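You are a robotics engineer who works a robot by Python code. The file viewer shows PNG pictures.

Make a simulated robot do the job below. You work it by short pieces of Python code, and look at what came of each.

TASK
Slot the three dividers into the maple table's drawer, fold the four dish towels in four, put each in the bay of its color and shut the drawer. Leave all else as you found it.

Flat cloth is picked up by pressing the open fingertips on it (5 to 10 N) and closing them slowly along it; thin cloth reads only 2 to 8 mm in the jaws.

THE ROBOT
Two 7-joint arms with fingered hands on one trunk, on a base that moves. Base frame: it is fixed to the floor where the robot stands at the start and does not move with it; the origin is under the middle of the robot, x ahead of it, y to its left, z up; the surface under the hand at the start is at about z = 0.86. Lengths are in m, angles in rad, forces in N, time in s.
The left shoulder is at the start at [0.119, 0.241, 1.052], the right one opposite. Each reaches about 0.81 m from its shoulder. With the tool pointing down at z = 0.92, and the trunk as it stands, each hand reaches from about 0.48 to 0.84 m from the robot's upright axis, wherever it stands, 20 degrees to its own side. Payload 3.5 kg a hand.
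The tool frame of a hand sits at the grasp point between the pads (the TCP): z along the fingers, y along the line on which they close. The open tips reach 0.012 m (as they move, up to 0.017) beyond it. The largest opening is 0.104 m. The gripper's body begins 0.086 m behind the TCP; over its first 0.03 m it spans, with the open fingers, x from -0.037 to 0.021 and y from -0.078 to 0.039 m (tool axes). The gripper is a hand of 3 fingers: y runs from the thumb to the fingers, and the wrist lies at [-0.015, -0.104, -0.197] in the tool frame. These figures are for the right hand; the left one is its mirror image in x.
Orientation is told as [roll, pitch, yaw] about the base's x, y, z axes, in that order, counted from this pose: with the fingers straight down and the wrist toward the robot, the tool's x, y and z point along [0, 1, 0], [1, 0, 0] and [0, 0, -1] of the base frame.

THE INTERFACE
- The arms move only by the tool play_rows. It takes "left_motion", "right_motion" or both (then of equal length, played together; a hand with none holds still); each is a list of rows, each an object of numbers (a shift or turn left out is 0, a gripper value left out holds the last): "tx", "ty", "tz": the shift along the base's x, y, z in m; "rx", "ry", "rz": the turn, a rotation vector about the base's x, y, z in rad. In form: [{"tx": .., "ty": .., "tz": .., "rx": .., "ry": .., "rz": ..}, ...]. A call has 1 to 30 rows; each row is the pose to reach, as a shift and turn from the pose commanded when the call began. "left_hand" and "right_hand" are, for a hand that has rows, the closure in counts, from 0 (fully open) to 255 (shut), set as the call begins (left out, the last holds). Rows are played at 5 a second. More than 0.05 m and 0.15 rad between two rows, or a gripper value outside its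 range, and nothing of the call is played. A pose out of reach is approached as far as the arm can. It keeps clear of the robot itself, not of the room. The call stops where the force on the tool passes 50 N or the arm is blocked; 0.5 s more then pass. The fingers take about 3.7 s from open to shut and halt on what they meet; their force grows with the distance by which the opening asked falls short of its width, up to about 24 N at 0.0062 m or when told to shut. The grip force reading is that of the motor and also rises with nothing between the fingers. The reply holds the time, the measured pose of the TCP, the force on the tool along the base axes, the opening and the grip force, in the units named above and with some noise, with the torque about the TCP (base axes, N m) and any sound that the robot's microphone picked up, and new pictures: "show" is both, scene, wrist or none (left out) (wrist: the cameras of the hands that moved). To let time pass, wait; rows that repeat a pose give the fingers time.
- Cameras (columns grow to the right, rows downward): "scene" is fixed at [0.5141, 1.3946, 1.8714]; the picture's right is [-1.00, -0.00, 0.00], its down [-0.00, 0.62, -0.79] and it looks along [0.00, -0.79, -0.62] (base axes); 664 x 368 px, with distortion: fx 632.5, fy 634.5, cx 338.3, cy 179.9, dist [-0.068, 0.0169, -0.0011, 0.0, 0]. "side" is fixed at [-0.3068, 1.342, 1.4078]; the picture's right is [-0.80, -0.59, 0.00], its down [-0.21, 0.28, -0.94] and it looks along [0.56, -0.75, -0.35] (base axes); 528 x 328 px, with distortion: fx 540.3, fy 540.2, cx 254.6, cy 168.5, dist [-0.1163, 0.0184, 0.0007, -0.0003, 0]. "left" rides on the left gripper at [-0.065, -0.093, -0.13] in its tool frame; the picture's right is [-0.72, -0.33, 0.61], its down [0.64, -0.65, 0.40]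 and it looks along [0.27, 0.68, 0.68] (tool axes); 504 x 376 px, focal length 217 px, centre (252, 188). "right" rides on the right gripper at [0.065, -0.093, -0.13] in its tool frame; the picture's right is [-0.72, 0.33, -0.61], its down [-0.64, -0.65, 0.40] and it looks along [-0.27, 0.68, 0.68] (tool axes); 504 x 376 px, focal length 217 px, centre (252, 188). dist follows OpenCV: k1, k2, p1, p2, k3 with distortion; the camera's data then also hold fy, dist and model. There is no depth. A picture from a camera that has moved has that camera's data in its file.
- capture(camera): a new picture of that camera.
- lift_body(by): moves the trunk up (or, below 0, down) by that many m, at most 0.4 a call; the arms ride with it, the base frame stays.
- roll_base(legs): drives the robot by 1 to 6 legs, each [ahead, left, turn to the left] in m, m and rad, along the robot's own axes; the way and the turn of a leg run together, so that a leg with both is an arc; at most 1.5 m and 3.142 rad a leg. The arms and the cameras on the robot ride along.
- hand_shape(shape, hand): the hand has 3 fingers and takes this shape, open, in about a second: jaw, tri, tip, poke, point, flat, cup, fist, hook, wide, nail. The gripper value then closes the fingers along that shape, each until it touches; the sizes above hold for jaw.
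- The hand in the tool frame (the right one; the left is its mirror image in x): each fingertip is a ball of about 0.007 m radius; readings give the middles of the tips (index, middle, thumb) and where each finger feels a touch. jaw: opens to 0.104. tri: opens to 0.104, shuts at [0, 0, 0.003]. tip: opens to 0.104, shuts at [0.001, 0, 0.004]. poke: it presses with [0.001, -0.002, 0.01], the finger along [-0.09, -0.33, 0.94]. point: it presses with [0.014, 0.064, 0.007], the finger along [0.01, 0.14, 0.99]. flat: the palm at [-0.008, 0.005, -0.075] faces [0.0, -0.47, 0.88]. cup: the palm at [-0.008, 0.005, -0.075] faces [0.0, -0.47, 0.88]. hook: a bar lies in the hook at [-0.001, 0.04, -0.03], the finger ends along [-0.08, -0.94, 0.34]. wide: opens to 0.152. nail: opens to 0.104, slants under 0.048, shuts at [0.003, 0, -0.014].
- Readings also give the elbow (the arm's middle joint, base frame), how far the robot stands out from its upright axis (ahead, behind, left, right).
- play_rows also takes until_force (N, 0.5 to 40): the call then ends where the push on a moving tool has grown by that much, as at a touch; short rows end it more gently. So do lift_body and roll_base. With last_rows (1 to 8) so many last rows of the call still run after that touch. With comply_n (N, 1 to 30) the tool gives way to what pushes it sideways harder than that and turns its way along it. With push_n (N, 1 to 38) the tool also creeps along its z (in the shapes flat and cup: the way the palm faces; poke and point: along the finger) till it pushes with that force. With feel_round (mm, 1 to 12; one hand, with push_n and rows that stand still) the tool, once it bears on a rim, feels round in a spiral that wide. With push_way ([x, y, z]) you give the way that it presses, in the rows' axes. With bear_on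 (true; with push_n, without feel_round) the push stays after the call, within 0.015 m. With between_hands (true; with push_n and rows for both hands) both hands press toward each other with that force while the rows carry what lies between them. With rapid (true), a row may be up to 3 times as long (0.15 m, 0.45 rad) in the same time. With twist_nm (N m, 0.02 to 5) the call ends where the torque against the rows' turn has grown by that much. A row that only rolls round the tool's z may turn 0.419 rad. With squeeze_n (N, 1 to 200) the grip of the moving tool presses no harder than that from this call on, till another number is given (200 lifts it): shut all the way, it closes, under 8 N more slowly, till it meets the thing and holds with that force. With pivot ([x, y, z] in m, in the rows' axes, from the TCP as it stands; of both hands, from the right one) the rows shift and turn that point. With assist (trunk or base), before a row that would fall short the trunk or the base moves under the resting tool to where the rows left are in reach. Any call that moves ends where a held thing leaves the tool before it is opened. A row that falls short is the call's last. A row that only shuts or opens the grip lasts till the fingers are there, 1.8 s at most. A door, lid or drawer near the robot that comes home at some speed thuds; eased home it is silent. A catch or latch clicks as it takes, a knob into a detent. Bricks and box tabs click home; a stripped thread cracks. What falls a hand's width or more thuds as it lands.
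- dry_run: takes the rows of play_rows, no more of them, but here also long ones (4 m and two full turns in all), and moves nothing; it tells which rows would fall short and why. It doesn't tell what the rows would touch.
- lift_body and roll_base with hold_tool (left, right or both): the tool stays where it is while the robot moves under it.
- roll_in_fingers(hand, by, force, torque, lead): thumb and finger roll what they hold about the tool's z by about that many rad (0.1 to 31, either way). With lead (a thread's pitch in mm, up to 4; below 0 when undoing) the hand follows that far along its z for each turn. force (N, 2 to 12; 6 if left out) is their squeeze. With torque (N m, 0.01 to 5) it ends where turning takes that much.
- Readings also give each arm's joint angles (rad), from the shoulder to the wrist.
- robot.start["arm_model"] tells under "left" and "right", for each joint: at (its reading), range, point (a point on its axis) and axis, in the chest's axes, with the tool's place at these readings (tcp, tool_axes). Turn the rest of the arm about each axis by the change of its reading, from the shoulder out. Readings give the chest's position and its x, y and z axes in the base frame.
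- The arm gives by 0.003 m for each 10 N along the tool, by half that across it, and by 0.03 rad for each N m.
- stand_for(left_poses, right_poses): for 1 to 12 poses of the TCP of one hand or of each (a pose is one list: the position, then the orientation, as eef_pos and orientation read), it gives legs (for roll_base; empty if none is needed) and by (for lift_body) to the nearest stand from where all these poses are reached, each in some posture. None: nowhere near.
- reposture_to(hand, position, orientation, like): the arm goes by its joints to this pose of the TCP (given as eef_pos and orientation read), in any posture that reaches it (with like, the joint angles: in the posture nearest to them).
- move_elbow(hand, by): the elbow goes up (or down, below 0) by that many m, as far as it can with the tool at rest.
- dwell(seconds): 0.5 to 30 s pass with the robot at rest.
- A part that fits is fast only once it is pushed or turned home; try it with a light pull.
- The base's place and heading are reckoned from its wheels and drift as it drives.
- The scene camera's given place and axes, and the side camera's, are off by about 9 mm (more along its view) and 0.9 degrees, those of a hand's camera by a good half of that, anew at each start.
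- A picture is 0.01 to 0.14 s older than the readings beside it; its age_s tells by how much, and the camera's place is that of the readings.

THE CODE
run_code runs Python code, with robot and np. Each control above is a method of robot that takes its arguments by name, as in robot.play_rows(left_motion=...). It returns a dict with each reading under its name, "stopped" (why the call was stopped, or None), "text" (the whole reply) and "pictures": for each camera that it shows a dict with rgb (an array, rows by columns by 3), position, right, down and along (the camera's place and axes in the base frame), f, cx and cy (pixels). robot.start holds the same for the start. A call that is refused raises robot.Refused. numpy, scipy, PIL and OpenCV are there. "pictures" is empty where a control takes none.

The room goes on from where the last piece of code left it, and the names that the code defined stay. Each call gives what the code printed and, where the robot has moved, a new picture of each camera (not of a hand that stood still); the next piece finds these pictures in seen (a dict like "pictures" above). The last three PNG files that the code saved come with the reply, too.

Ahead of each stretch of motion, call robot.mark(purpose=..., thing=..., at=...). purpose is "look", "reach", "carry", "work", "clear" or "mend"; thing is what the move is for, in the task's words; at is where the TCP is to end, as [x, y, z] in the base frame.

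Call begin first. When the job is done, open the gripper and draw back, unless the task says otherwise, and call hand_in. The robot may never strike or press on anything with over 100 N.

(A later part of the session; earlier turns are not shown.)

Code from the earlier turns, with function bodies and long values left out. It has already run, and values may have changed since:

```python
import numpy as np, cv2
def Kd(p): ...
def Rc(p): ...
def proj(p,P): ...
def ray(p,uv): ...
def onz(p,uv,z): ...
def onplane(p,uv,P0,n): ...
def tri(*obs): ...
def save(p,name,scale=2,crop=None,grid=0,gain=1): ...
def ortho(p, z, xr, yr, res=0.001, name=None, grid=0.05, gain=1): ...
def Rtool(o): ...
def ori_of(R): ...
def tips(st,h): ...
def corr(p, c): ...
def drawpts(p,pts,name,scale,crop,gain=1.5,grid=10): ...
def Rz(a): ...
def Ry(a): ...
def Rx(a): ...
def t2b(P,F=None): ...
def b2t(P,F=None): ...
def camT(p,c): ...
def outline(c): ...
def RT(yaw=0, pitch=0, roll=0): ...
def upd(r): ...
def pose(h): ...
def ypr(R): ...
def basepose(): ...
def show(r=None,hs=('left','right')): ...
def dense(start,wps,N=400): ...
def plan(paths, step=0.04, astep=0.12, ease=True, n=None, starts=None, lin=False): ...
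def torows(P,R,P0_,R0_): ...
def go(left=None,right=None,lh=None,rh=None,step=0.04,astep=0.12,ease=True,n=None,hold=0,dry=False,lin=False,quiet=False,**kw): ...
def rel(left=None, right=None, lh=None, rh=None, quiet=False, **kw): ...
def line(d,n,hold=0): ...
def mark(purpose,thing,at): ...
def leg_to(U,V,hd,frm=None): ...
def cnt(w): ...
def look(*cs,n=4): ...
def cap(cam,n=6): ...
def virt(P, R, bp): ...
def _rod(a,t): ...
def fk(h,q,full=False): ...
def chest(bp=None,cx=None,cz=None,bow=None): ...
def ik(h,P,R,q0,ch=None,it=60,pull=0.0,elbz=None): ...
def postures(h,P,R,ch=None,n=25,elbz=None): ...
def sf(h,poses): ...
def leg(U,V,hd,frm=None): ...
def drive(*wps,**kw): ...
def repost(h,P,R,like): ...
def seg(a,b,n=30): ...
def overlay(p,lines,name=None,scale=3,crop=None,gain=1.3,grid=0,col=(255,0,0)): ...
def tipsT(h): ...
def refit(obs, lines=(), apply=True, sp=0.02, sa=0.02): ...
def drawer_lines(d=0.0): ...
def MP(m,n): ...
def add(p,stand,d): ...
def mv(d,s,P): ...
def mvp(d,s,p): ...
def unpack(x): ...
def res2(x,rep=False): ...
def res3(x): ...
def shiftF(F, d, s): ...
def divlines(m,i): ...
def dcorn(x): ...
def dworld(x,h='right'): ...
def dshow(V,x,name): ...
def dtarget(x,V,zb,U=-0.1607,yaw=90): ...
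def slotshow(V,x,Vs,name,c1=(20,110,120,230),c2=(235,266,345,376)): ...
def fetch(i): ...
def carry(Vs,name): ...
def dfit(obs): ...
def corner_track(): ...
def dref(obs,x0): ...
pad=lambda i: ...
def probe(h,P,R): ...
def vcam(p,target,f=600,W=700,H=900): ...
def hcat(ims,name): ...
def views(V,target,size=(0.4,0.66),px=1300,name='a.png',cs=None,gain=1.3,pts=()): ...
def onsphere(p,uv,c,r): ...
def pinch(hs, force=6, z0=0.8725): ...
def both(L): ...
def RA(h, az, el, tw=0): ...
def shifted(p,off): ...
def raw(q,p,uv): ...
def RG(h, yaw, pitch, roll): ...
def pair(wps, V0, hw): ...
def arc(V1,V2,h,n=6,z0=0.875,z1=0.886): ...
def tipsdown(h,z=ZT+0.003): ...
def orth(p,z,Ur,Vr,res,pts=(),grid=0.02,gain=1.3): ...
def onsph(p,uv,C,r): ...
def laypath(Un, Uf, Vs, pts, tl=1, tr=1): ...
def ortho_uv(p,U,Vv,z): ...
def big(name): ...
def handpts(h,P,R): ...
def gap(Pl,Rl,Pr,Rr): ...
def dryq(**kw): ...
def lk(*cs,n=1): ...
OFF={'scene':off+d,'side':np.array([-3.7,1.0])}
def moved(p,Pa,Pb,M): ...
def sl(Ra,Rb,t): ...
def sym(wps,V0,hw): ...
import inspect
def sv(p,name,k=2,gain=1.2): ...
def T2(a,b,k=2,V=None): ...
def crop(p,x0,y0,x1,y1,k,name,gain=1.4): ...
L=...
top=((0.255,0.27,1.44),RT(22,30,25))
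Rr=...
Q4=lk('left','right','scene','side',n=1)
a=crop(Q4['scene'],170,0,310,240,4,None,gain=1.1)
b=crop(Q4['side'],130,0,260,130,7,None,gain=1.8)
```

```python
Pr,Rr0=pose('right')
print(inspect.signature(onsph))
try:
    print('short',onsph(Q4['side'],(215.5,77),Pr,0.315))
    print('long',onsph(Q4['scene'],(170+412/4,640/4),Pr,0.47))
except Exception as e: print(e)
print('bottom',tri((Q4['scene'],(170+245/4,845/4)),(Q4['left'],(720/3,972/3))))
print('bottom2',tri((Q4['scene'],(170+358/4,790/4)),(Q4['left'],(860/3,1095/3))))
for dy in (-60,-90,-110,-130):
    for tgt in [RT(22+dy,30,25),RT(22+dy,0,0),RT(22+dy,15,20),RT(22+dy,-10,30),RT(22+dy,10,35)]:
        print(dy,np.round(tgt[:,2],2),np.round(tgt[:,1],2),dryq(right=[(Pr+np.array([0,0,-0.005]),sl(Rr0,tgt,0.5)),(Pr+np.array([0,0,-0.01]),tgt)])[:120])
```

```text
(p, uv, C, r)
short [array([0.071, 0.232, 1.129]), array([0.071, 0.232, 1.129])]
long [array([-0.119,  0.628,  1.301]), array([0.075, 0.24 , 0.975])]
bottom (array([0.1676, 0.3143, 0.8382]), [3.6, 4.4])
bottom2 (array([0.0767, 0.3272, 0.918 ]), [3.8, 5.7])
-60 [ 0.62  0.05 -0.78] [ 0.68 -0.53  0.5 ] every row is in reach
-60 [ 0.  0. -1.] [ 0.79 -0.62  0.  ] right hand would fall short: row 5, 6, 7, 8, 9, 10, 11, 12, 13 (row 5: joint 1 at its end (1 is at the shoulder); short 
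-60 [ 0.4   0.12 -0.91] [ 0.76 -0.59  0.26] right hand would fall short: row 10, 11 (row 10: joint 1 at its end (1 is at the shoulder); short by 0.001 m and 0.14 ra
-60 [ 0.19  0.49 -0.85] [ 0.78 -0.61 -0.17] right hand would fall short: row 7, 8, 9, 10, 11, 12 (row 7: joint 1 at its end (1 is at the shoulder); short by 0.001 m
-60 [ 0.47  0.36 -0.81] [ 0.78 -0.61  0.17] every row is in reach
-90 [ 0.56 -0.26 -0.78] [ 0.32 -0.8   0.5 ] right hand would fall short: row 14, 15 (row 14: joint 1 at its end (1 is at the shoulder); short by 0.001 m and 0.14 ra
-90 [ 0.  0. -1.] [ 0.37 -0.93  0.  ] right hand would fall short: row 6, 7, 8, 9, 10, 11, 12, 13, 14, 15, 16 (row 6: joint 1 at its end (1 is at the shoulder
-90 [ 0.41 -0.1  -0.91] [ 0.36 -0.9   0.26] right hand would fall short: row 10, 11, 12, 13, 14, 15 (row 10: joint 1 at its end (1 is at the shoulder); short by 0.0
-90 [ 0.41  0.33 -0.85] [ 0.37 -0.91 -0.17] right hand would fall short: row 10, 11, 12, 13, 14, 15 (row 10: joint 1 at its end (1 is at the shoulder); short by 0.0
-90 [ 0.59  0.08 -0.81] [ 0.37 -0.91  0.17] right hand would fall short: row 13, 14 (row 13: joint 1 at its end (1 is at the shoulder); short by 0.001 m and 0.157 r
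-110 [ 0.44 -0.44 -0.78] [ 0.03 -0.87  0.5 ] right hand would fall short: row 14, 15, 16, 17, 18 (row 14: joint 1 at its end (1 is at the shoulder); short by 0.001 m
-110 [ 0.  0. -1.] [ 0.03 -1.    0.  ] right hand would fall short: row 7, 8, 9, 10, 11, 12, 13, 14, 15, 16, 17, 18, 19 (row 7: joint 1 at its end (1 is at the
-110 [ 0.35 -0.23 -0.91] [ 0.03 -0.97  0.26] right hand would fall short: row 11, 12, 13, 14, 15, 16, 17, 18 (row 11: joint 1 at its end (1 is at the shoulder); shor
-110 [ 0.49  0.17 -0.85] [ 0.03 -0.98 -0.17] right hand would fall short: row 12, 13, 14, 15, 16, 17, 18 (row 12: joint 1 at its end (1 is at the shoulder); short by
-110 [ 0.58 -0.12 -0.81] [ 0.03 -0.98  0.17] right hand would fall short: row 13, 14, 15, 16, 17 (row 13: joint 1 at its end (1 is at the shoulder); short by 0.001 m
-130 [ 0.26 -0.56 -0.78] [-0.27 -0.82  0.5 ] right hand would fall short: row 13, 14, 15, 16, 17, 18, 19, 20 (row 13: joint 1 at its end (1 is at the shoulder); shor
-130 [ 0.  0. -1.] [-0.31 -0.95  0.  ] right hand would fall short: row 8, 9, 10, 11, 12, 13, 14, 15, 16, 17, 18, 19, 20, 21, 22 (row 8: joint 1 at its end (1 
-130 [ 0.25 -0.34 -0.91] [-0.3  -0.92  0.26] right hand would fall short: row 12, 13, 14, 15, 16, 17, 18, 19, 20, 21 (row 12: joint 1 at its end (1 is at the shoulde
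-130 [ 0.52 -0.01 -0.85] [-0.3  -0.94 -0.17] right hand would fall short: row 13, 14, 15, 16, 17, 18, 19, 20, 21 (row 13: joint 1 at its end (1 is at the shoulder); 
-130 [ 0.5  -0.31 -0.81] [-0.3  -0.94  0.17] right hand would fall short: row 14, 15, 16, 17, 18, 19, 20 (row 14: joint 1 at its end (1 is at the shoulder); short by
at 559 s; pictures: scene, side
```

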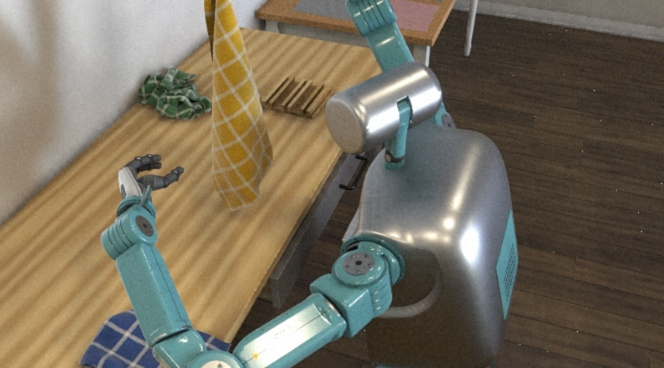

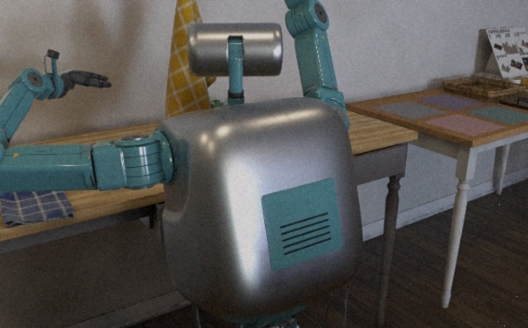

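```python
tp=tipsT('left');print(tp,OFF)
for c in ('scene','side'): print(c,[np.round(proj(Q4[c],t),1) for t in tp])
a=crop(Q4['scene'],130,140,200,200,10,None,gain=1.3);b=crop(Q4['side'],55,55,125,115,10,None,gain=2.0)
for im,c,(x0,y0) in ((a,'scene',(130,140)),(b,'side',(55,55))):
    for t in tp:
        u=np.ravel(proj(Q4[c],t));cv2.circle(im,(int((u[0]-x0+0.5)*10),int((u[1]-y0+0.5)*10)),25,(0,255,0),1)
hcat([a,b],'a.png')
for P in [(0.11,0.12,1.425),(0.09,0.16,1.425),(0.12,0.08,1.425)]:
  for dy in (-90,-110,-125):
    for tgt in [RT(22+dy,30,25),RT(22+dy,25,35)]:
        P=np.array(P)
        print(P,dy,np.round(tgt[:,2],2),dryq(right=[((Pr+P)/2,sl(Rr0,tgt,0.5)),(P,tgt)])[:120])
```

```text
[[0.2038 0.5177 1.1351]
 [0.2043 0.5208 1.118 ]
 [0.1487 0.5305 1.1294]] {'scene': array([-5. ,  4.8]), 'side': array([-3.7,  1. ])}
scene [array([149.5, 162.2]), array([150. , 170.1]), array([171.1, 174.3])]
side [array([99.4, 78.7]), array([98.8, 85.1]), array([101.9,  84.6])]
[0.11  0.12  1.425] -90 [ 0.56 -0.26 -0.78] every row is in reach
[0.11  0.12  1.425] -90 [ 0.66 -0.11 -0.74] every row is in reach
[0.11  0.12  1.425] -110 [ 0.44 -0.44 -0.78] every row is in reach
[0.11  0.12  1.425] -110 [ 0.59 -0.33 -0.74] every row is in reach
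[0.11  0.12  1.425] -125 [ 0.31 -0.54 -0.78] right hand would fall short: row 19, 20 (row 19: joint 2, 6 at its end (1 is at the shoulder); short by 0.004 m and 0.05
[0.11  0.12  1.425] -125 [ 0.48 -0.47 -0.74] right hand would fall short: row 13, 14, 15, 16, 17, 18, 19 (row 13: joint 1, 6 at its end (1 is at the shoulder); short
[0.09  0.16  1.425] -90 [ 0.56 -0.26 -0.78] right hand would fall short: row 12, 13, 14, 15 (row 12: joint 1, 6 at its end (1 is at the shoulder); short by 0.011 m 
[0.09  0.16  1.425] -90 [ 0.66 -0.11 -0.74] right hand would fall short: row 12, 13, 14 (row 12: joint 1, 6 at its end (1 is at the shoulder); short by 0.011 m and 
[0.09  0.16  1.425] -110 [ 0.44 -0.44 -0.78] right hand would fall short: row 12, 13, 14, 15, 16, 17, 18 (row 12: joint 1, 6 at its end (1 is at the shoulder); short
[0.09  0.16  1.425] -110 [ 0.59 -0.33 -0.74] right hand would fall short: row 12, 13, 14, 15, 16, 17 (row 12: joint 1, 6 at its end (1 is at the shoulder); short by 
[0.09  0.16  1.425] -125 [ 0.31 -0.54 -0.78] right hand would fall short: row 12, 13, 14, 15, 16, 17, 18, 19, 20 (row 12: joint 1, 6 at its end (1 is at the shoulder
[0.09  0.16  1.425] -125 [ 0.48 -0.47 -0.74] right hand would fall short: row 12, 13, 14, 15, 16, 17, 18, 19 (row 12: joint 1, 6 at its end (1 is at the shoulder); s
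[0.12  0.08  1.425] -90 [ 0.56 -0.26 -0.78] every row is in reach
[0.12  0.08  1.425] -90 [ 0.66 -0.11 -0.74] every row is in reach
[0.12  0.08  1.425] -110 [ 0.44 -0.44 -0.78] every row is in reach
[0.12  0.08  1.425] -110 [ 0.59 -0.33 -0.74] right hand would fall short: row 13, 14, 15, 16, 17 (row 13: joint 1, 6 at its end (1 is at the shoulder); short by 0.00
[0.12  0.08  1.425] -125 [ 0.31 -0.54 -0.78] every row is in reach
[0.12  0.08  1.425] -125 [ 0.48 -0.47 -0.74] right hand would fall short: row 13, 14, 15, 16, 17, 18, 19 (row 13: joint 1, 6 at its end (1 is at the shoulder); short
at 559 s; pictures: scene, side, a.png
```

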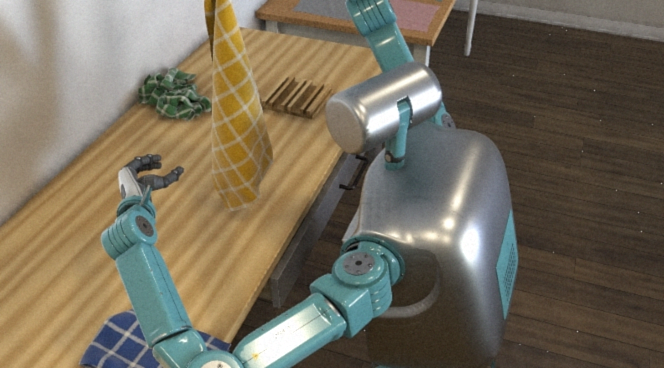

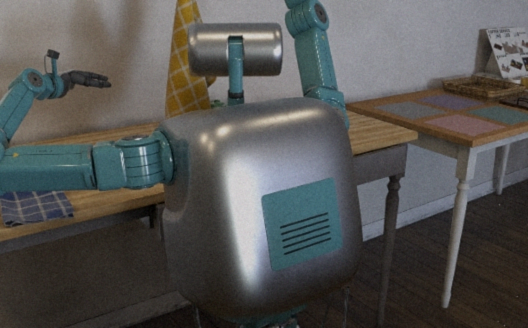

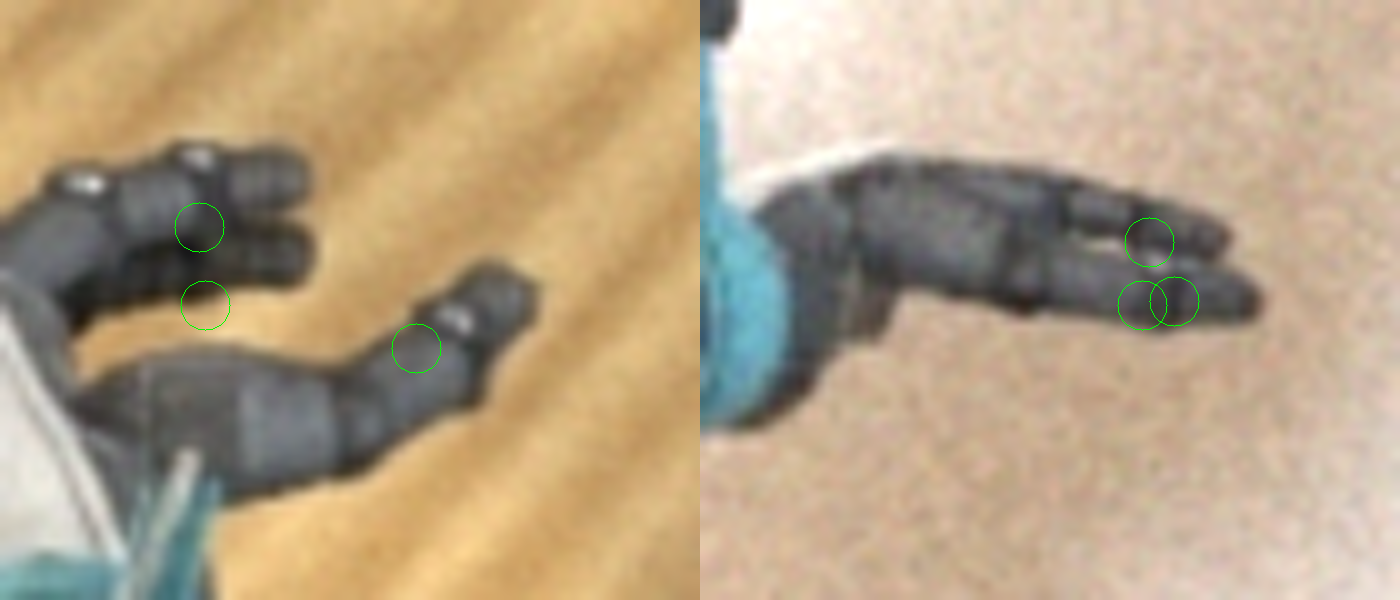

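```python
OFF['scene']=np.array([2.8,-0.2]);OFF['side']=np.array([2.1,0.6])
Qx=lk('scene','side')
for c in ('scene','side'): print(c,[np.round(proj(Qx[c],t),1) for t in tp])
tgt=RT(-88,30,25);P=np.array((0.112,0.115,1.428))
Rr=[((Pr+P)/2,sl(Rr0,tgt,0.5)),(P,tgt)]
L=[((0.13,0.46,1.13),RA('left',0,12)),((0.05,0.35,1.13),RA('left',15,12))]
d=dryq(left=L,right=Rr);print(d)
if 'every' in d:
    mark('reach','yellow dish towel',(0.05,0.35,1.13))
    r=go(left=L,right=Rr,step=0.03,astep=0.10,hold=2)
    robot.dwell(seconds=1.5)
    Q4=lk('left','right','scene','side',n=1)
    sv(Q4['left'],'a.png',k=3);crop(Q4['scene'],170,0,370,200,5,'b.png',gain=1.1)
```

```text
scene [array([157.3, 157.2]), array([157.8, 165.1]), array([178.9, 169.3])]
side [array([105.2,  78.3]), array([104.6,  84.7]), array([107.7,  84.2])]
left hand would fall short: row 15, 16, 17, 18 (row 15: joint 4 at its end (1 is at the shoulder); short by 0.018 m and 0.035 rad; the last pose is in reach with the trunk moved by -0.1 m; with assist the robot looks for a place f
at 559 s; pictures: scene, side
```

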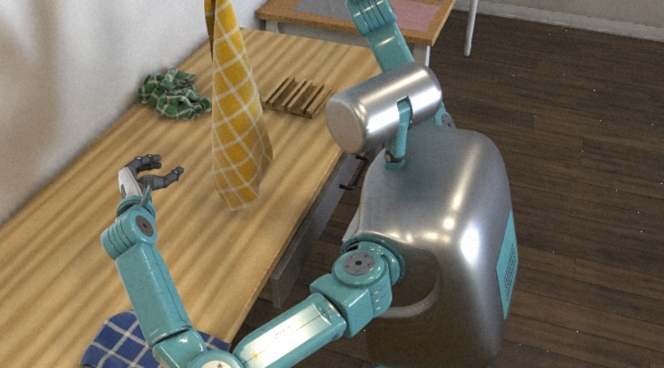

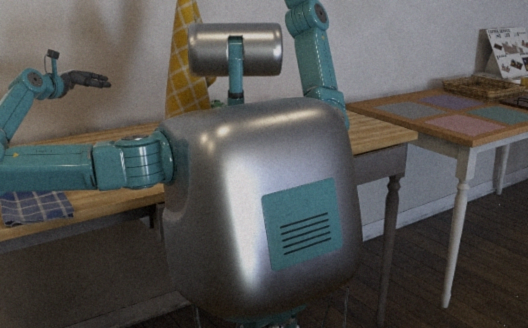

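```python
L=[((0.14,0.44,1.13),RA('left',-5,12)),((0.10,0.33,1.13),RA('left',0,12))]
d=dryq(left=L,right=Rr);print(d)
if 'every' in d:
    mark('reach','yellow dish towel',(0.10,0.33,1.13))
    r=go(left=L,right=Rr,step=0.03,astep=0.10,hold=2)
    robot.dwell(seconds=1.5)
    Q4=lk('left','right','scene','side',n=1)
    sv(Q4['left'],'a.png',k=3);crop(Q4['scene'],170,0,370,200,5,'b.png',gain=1.1)
```

```text
every row is in reach
t=562.5 stopped=None base [-0.373  0.367  0.333] chest z 1.0554
  left [0.1217 0.3932 1.1303] [ -2.7  -0.1 -78. ] F [-1.   1.8  0.1] w 0.0407 gf 0.1 elb [-0.07  0.85  1.08] q [1.96, 0.98, -1.27, 2.26, 1.15, -0.56, 2.15]
  right [0.1286 0.1657 1.4305] [-53.4  30.3  24.7] F [-1.1 -0.1 -2.9] w 0.0 gf 24.1 elb [-0.12  0.08  1.32] q [2.96, 0.27, -1.43, 1.06, 1.03, -2.0, 1.27]
  | right hand out of reach, approached as far as the arm can: row 15 (row 15: joint 1, 6 at its end (1 is at the shoulder); short by 0.007 m and 0.07 rad)
  | left joints allow a turn about the tool's z of: [6.283, -2.443]
  | right joints allow a turn about the tool's z of: [0.0, -1.92]
at 566 s; pictures: scene, right, left, side, a.png, b.png
```

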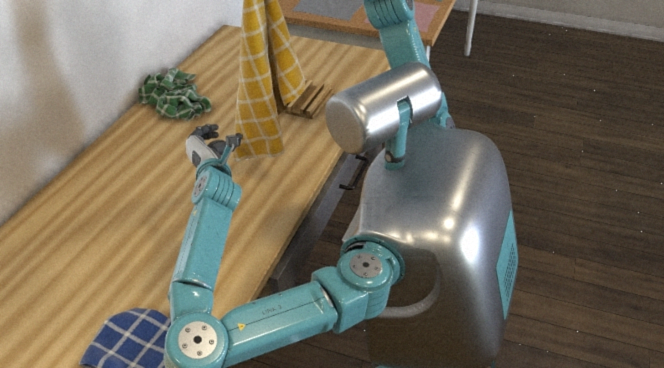

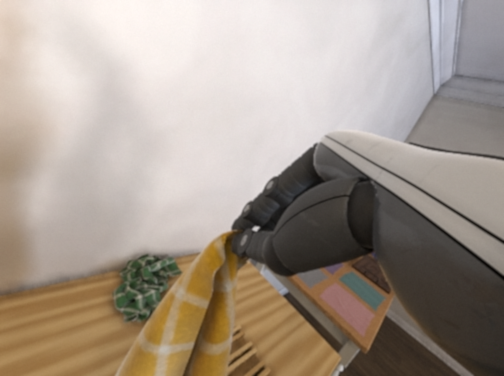

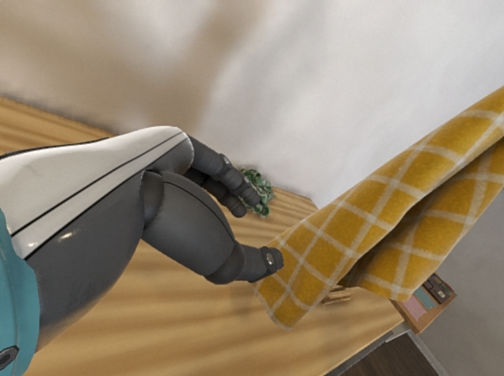

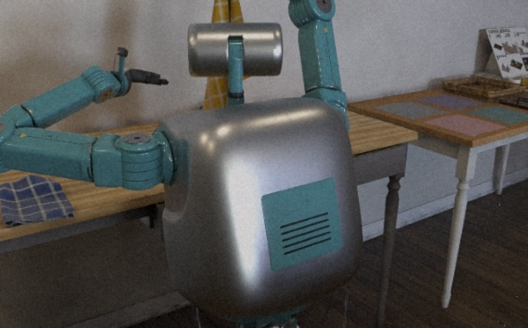

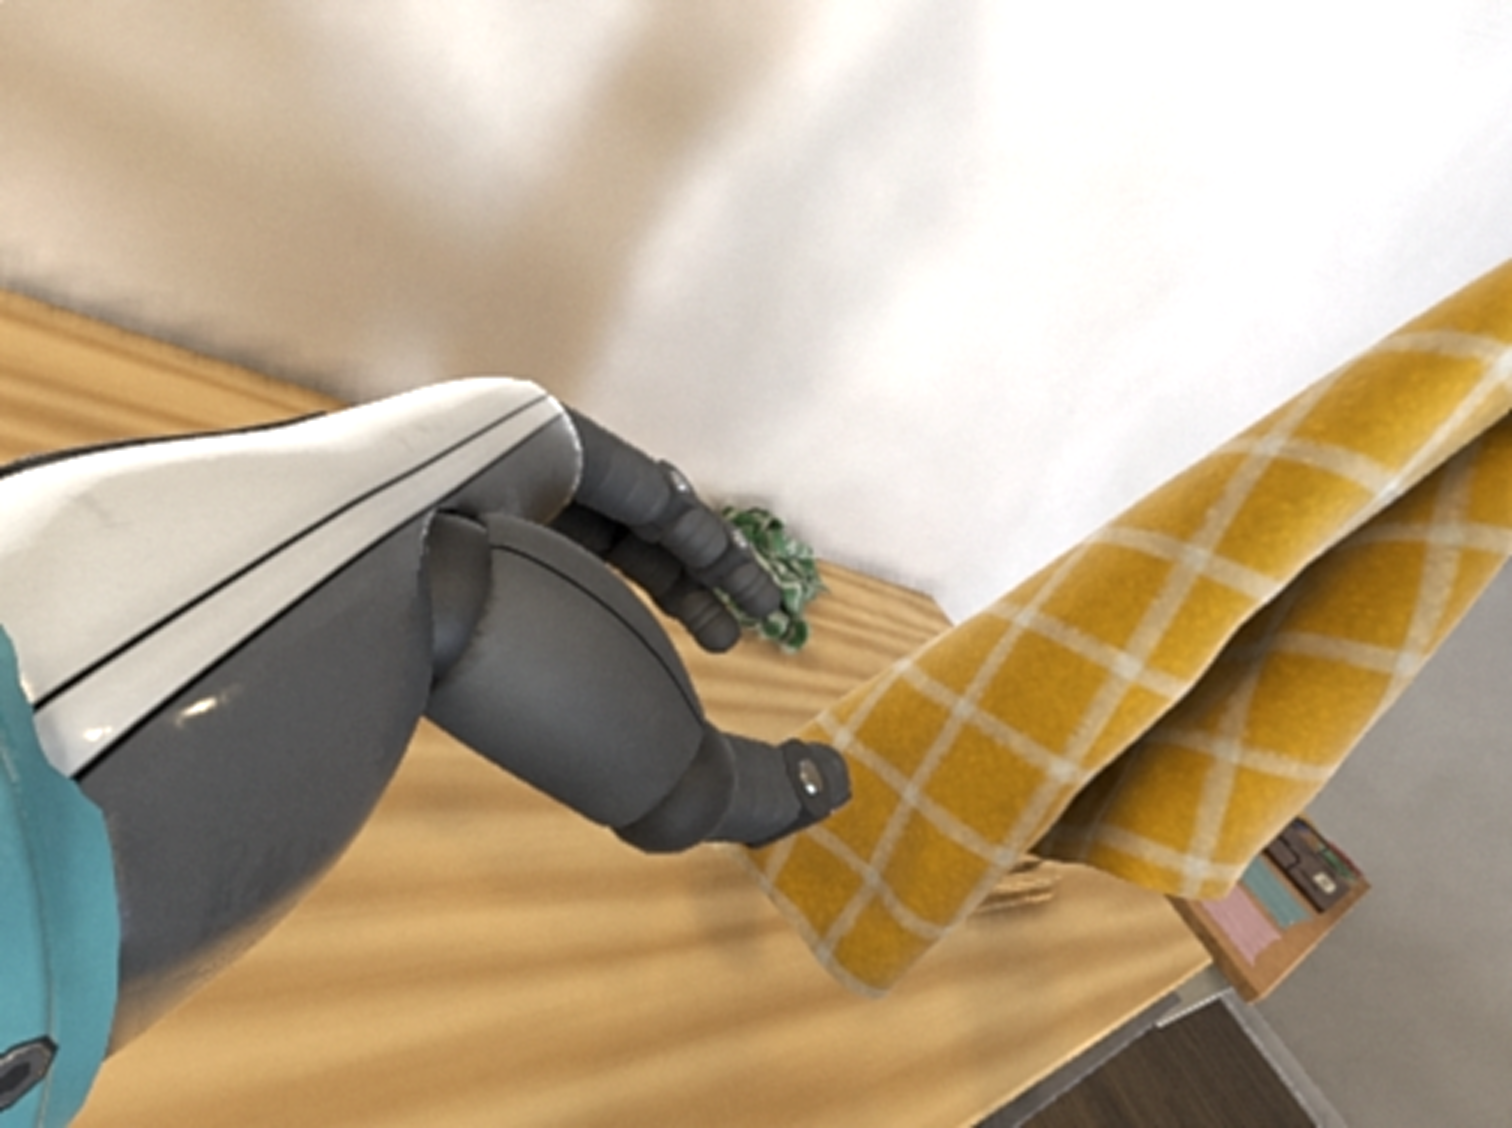

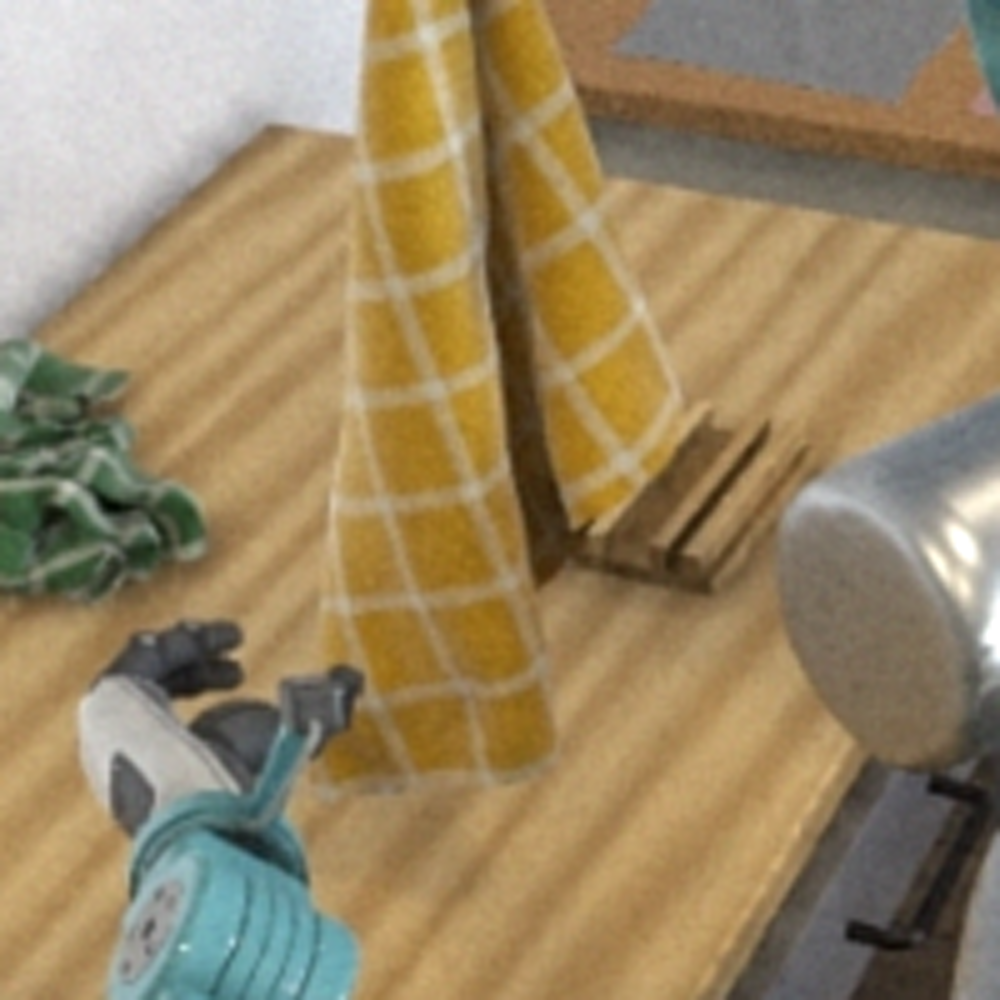

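```python
Pr,Rr0=pose('right')
print('lobe tip',tri((Q4['scene'],(170+683/5,410/5)),(Q4['left'],(1225/3,897/3))))
print('lobe cross',tri((Q4['scene'],(170+625/5,465/5)),(Q4['left'],(1195/3,880/3))))
print('panel corner',tri((Q4['scene'],(170+555/5,765/5)),(Q4['left'],(880/3,995/3))))
L=[((0.19,0.47,1.135),RA('left',-10,12)),((0.25,0.52,1.14),RA('left',-25,12))]
for yaw in (85,100,115):
  for P in [(0.12,0.30,1.435),(0.15,0.30,1.435),(0.12,0.36,1.435)]:
    P=np.array(P)
    Rr=[(Pr+(P-Pr)*t,RT(-53+(yaw+53)*t,30,25)) for t in (0.25,0.5,0.75,1)]
    print(yaw,P,dryq(left=L,right=Rr,astep=0.13)[:130])
```

```text
lobe tip (array([0.0469, 0.1313, 1.1155]), [1.0, 1.9])
lobe cross (array([0.0511, 0.1953, 1.1255]), [0.6, 1.2])
panel corner (array([0.0717, 0.2419, 0.99  ]), [2.3, 3.9])
85 [0.12  0.3   1.435] right hand would fall short: row 15, 16, 17, 18, 19, 20 (row 15: the arm is stretched; short by 0.005 m and 0.087 rad; the last po
85 [0.15  0.3   1.435] right hand would fall short: row 14, 15, 16, 17, 18, 19, 20 (row 14: the arm is stretched; short by 0.004 m and 0.07 rad; the last
85 [0.12  0.36  1.435] right hand would fall short: row 15, 16, 17, 18, 19, 20 (row 15: the arm is stretched; short by 0.005 m and 0.052 rad; the last po
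100 [0.12  0.3   1.435] right hand would fall short: row 15, 16, 17, 18, 19, 20, 21, 22 (row 15: the arm is stretched; short by 0.005 m and 0.105 rad; no 
100 [0.15  0.3   1.435] right hand would fall short: row 14, 15, 16, 17, 18, 19, 20, 21, 22 (row 14: the arm is stretched; short by 0.003 m and 0.07 rad; 
100 [0.12  0.36  1.435] right hand would fall short: row 15, 16, 17, 18, 19, 20, 21, 22 (row 15: the arm is stretched; short by 0.005 m and 0.07 rad; no c
115 [0.12  0.3   1.435] right hand would fall short: row 15, 16, 17, 18, 19, 20, 21, 22, 23, 24 (row 15: the arm is stretched; short by 0.006 m and 0.122 
115 [0.15  0.3   1.435] right hand would fall short: row 14, 15, 16, 17, 18, 19, 20, 21, 22, 23, 24 (row 14: the arm is stretched; short by 0.004 m and 0.
115 [0.12  0.36  1.435] right hand would fall short: row 15, 16, 17, 18, 19, 20, 21, 22, 23, 24 (row 15: the arm is stretched; short by 0.005 m and 0.087
at 568 s; pictures: scene, side
```

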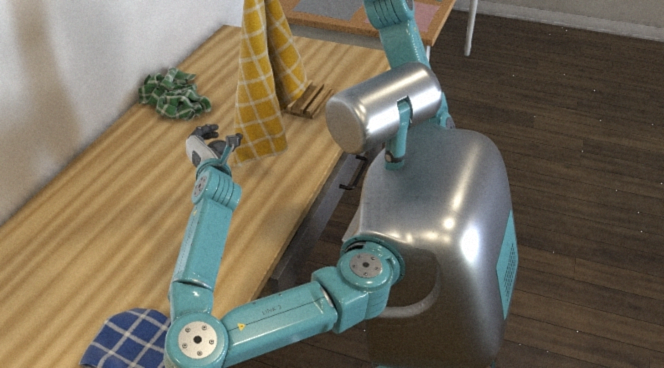

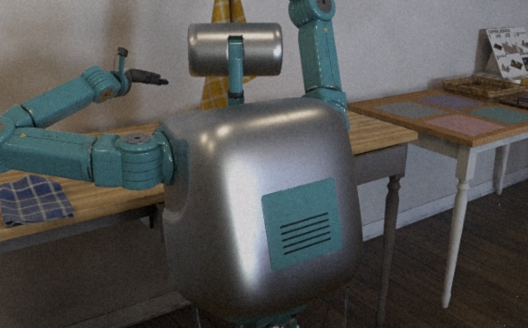

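```python
def turnpath(P,yaw,pit,rol):
    P=np.array(P);out=[]
    for t in (0.2,0.4,0.6,0.8,1):
        y=-53+(yaw+53)*t
        s=np.clip((y-0)/(yaw-0),0,1)
        out.append((Pr+(P-Pr)*t,RT(y,30+(pit-30)*min(1,t*1.5),25+(rol-25)*s)))
    return out
for yaw in (90,105):
  for P in [(0.10,0.30,1.435),(0.13,0.32,1.435)]:
    for pit,rol in [(40,0),(45,-10),(35,-15),(50,5)]:
        print(yaw,P,pit,rol,dryq(left=L,right=turnpath(P,yaw,pit,rol),astep=0.13)[:130])
```

```text
90 (0.1, 0.3, 1.435) 40 0 right hand would fall short: row 18, 19 (row 18: the arm is stretched; short by 0.004 m and 0.052 rad; the last pose is in reach w
90 (0.1, 0.3, 1.435) 45 -10 every row is in reach
90 (0.1, 0.3, 1.435) 35 -15 every row is in reach
90 (0.1, 0.3, 1.435) 50 5 every row is in reach
90 (0.13, 0.32, 1.435) 40 0 right hand would fall short: row 17, 18, 19 (row 17: the arm is stretched; short by 0.005 m and 0.07 rad; the last pose is in reac
90 (0.13, 0.32, 1.435) 45 -10 every row is in reach
90 (0.13, 0.32, 1.435) 35 -15 right hand would fall short: row 18, 19 (row 18: the arm is stretched; short by 0.006 m and 0.07 rad; the last pose is in reach wi
90 (0.13, 0.32, 1.435) 50 5 right hand would fall short: row 19 (row 19: the arm is stretched; short by 0.006 m and 0.087 rad; the last pose is in reach with 
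105 (0.1, 0.3, 1.435) 40 0 right hand would fall short: row 18, 19, 20, 21 (row 18: the arm is stretched; short by 0.006 m and 0.105 rad; the last pose is in
105 (0.1, 0.3, 1.435) 45 -10 right hand would fall short: row 20 (row 20: the arm is stretched; short by 0.006 m and 0.087 rad; the last pose is in reach with 
105 (0.1, 0.3, 1.435) 35 -15 right hand would fall short: row 19, 20, 21 (row 19: the arm is stretched; short by 0.008 m and 0.122 rad; the last pose is in rea
105 (0.1, 0.3, 1.435) 50 5 right hand would fall short: row 19, 20, 21 (row 19: the arm is stretched; short by 0.003 m and 0.052 rad; the last pose is in rea
105 (0.13, 0.32, 1.435) 40 0 right hand would fall short: row 17, 18, 19, 20, 21 (row 17: the arm is stretched; short by 0.006 m and 0.087 rad; the last pose i
105 (0.13, 0.32, 1.435) 45 -10 right hand would fall short: row 18, 19, 20 (row 18: the arm is stretched; short by 0.005 m and 0.07 rad; the last pose is in reac
105 (0.13, 0.32, 1.435) 35 -15 right hand would fall short: row 17, 18, 19, 20, 21 (row 17: the arm is stretched; short by 0.004 m and 0.07 rad; the last pose is
105 (0.13, 0.32, 1.435) 50 5 right hand would fall short: row 19, 20, 21 (row 19: the arm is stretched; short by 0.011 m and 0.157 rad; the last pose is in rea
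at 568 s; pictures: scene, side
```

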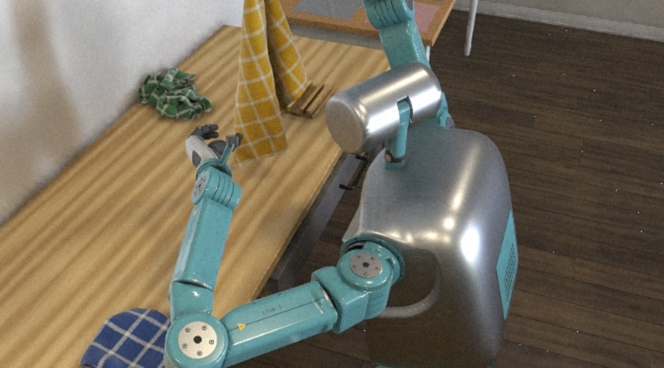

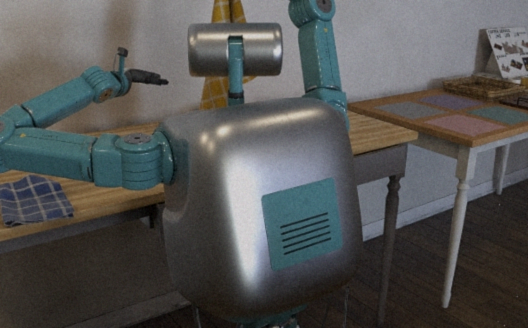

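```python
Rr=turnpath((0.10,0.29,1.435),85,44,-3)
L=[((0.17,0.46,1.135),RA('left',-8,12)),((0.21,0.49,1.14),RA('left',-15,12))]
d=dryq(left=L,right=Rr,astep=0.11);print(d)
if 'every' in d:
    mark('reach','yellow dish towel',(0.21,0.49,1.14))
    r=go(left=L,right=Rr,astep=0.11,hold=1)
    robot.dwell(seconds=2)
    Q4=lk('left','right','scene','side',n=1)
    sv(Q4['left'],'a.png',k=3);crop(Q4['scene'],150,0,350,240,5,'b.png',gain=1.1)
```

```text
every row is in reach
t=573.7 stopped=None base [-0.373  0.367  0.333] chest z 1.0548
  left [0.2097 0.4897 1.1399] [-14.7   0.2 -78.1] F [-0.6  0.8  0. ] w 0.0407 gf 0.2 elb [-0.05  0.84  1.04] q [1.75, 0.94, -1.03, 1.64, 2.27, -0.79, 0.79]
  right [0.1013 0.2893 1.4352] [84.6 44.  -2.5] F [ 0.2 -0.2 -3.4] w 0.0 gf 24.1 elb [-0.03  0.07  1.25] q [2.52, 0.25, -0.52, 0.64, 1.96, -1.58, -0.37]
  | left joints allow a turn about the tool's z of: [1.92, -1.745]
  | right joints allow a turn about the tool's z of: [1.745, -0.175]
at 578 s; pictures: scene, right, left, side, a.png, b.png
```

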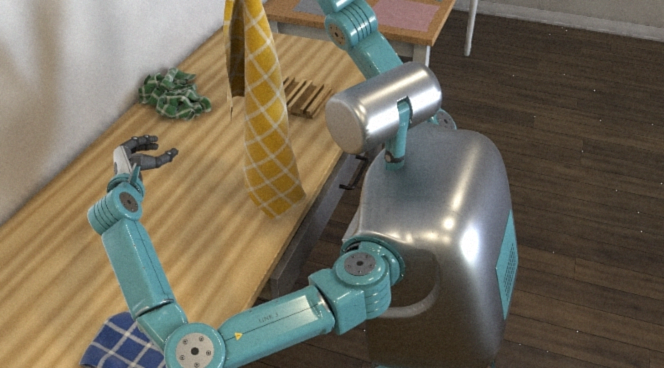

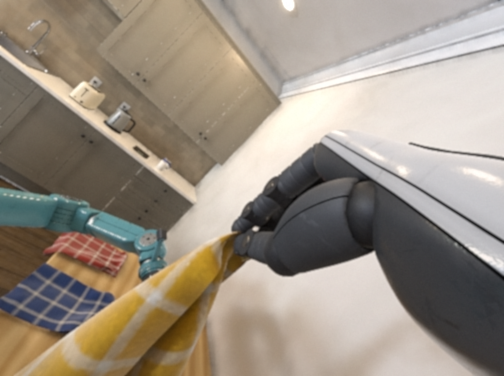

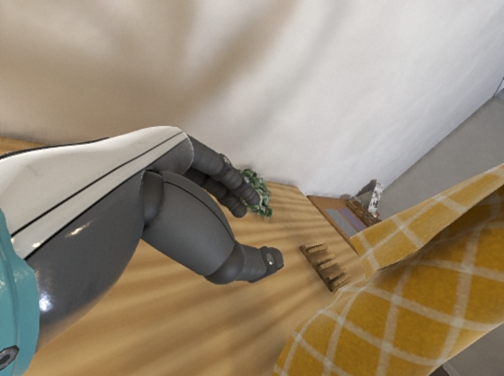

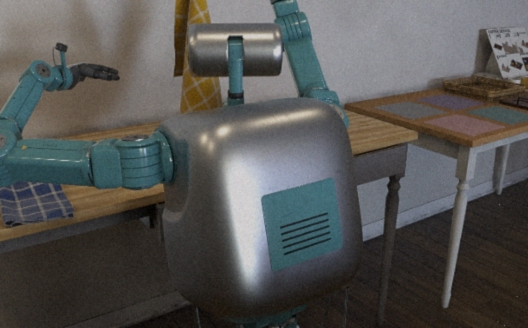

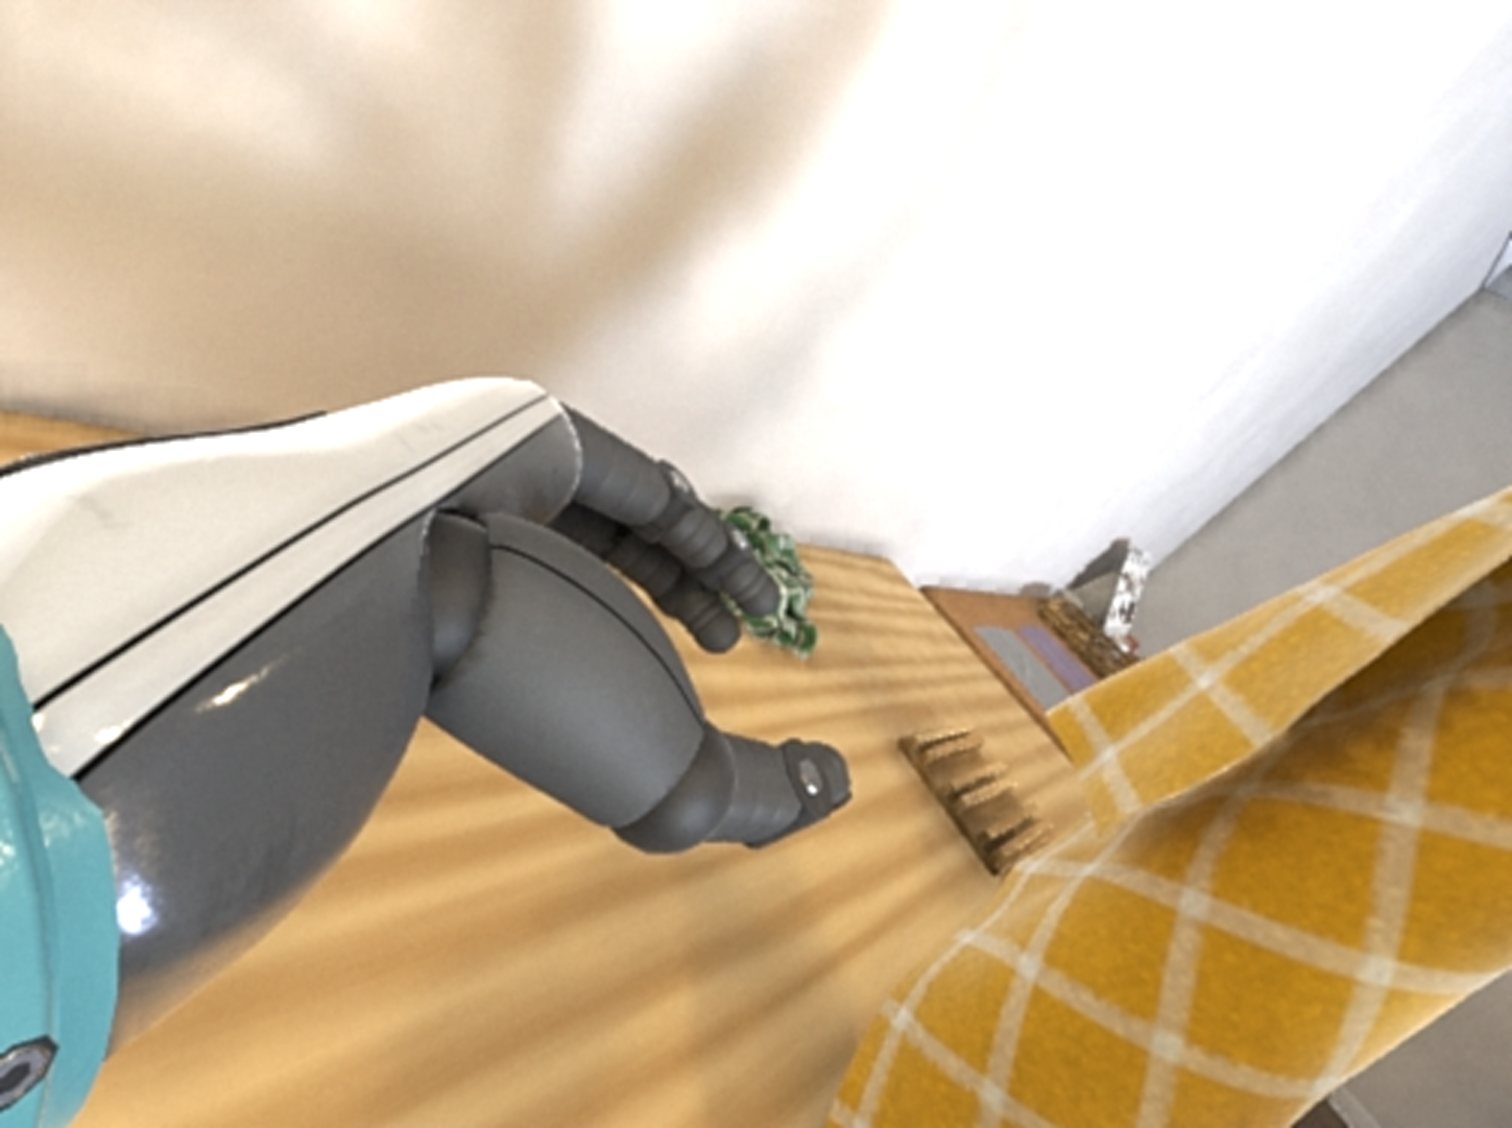

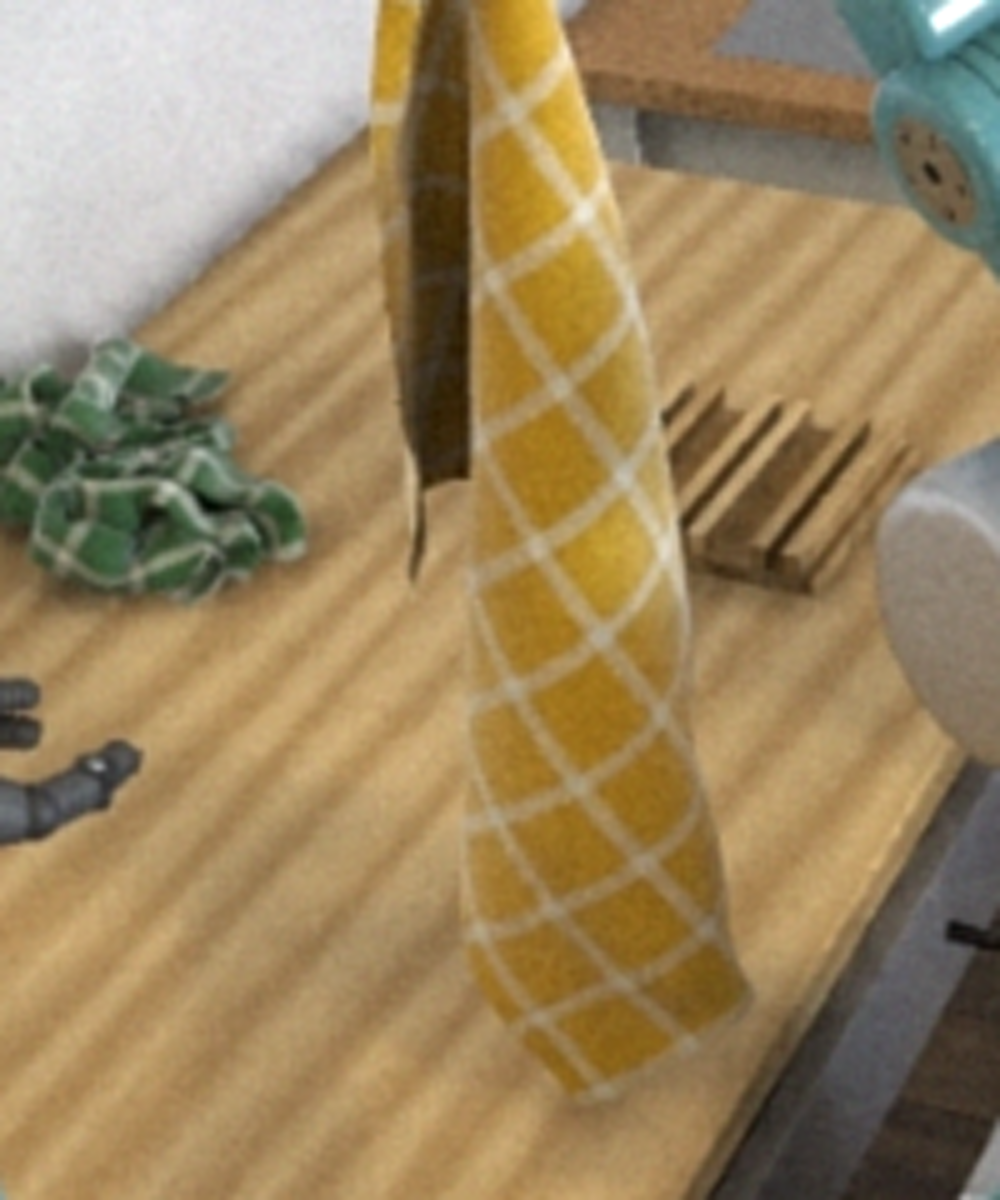

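```python
print('corner',tri((Q4['scene'],(150+413/5,580/5)),(Q4['left'],(1100/3,836/3))))
print('corner side',tri((Q4['scene'],(150+413/5,580/5)),(Q4['side'],(174,76))))
print('stripe at edge',tri((Q4['scene'],(150+418/5,520/5)),(Q4['left'],(1135/3,812/3))))
print('stripe 3',tri((Q4['scene'],(150+400/5,222/5)),(Q4['left'],(1392/3,632/3))))
a=crop(Q4['side'],150,0,230,120,8,None,gain=1.8);b=crop(Q4['left'],330,180,490,300,8,None,gain=1.0)
hcat([a,b],'a.png')
```

```text
corner (array([0.1324, 0.3371, 1.1302]), [1.3, 2.3])
corner side (array([0.1295, 0.3459, 1.1361]), [1.4, 1.0])
stripe at edge (array([0.1339, 0.3215, 1.1459]), [3.3, 5.8])
stripe 3 (array([0.1402, 0.2822, 1.2593]), [7.7, 13.7])
at 578 s; pictures: a.png
```

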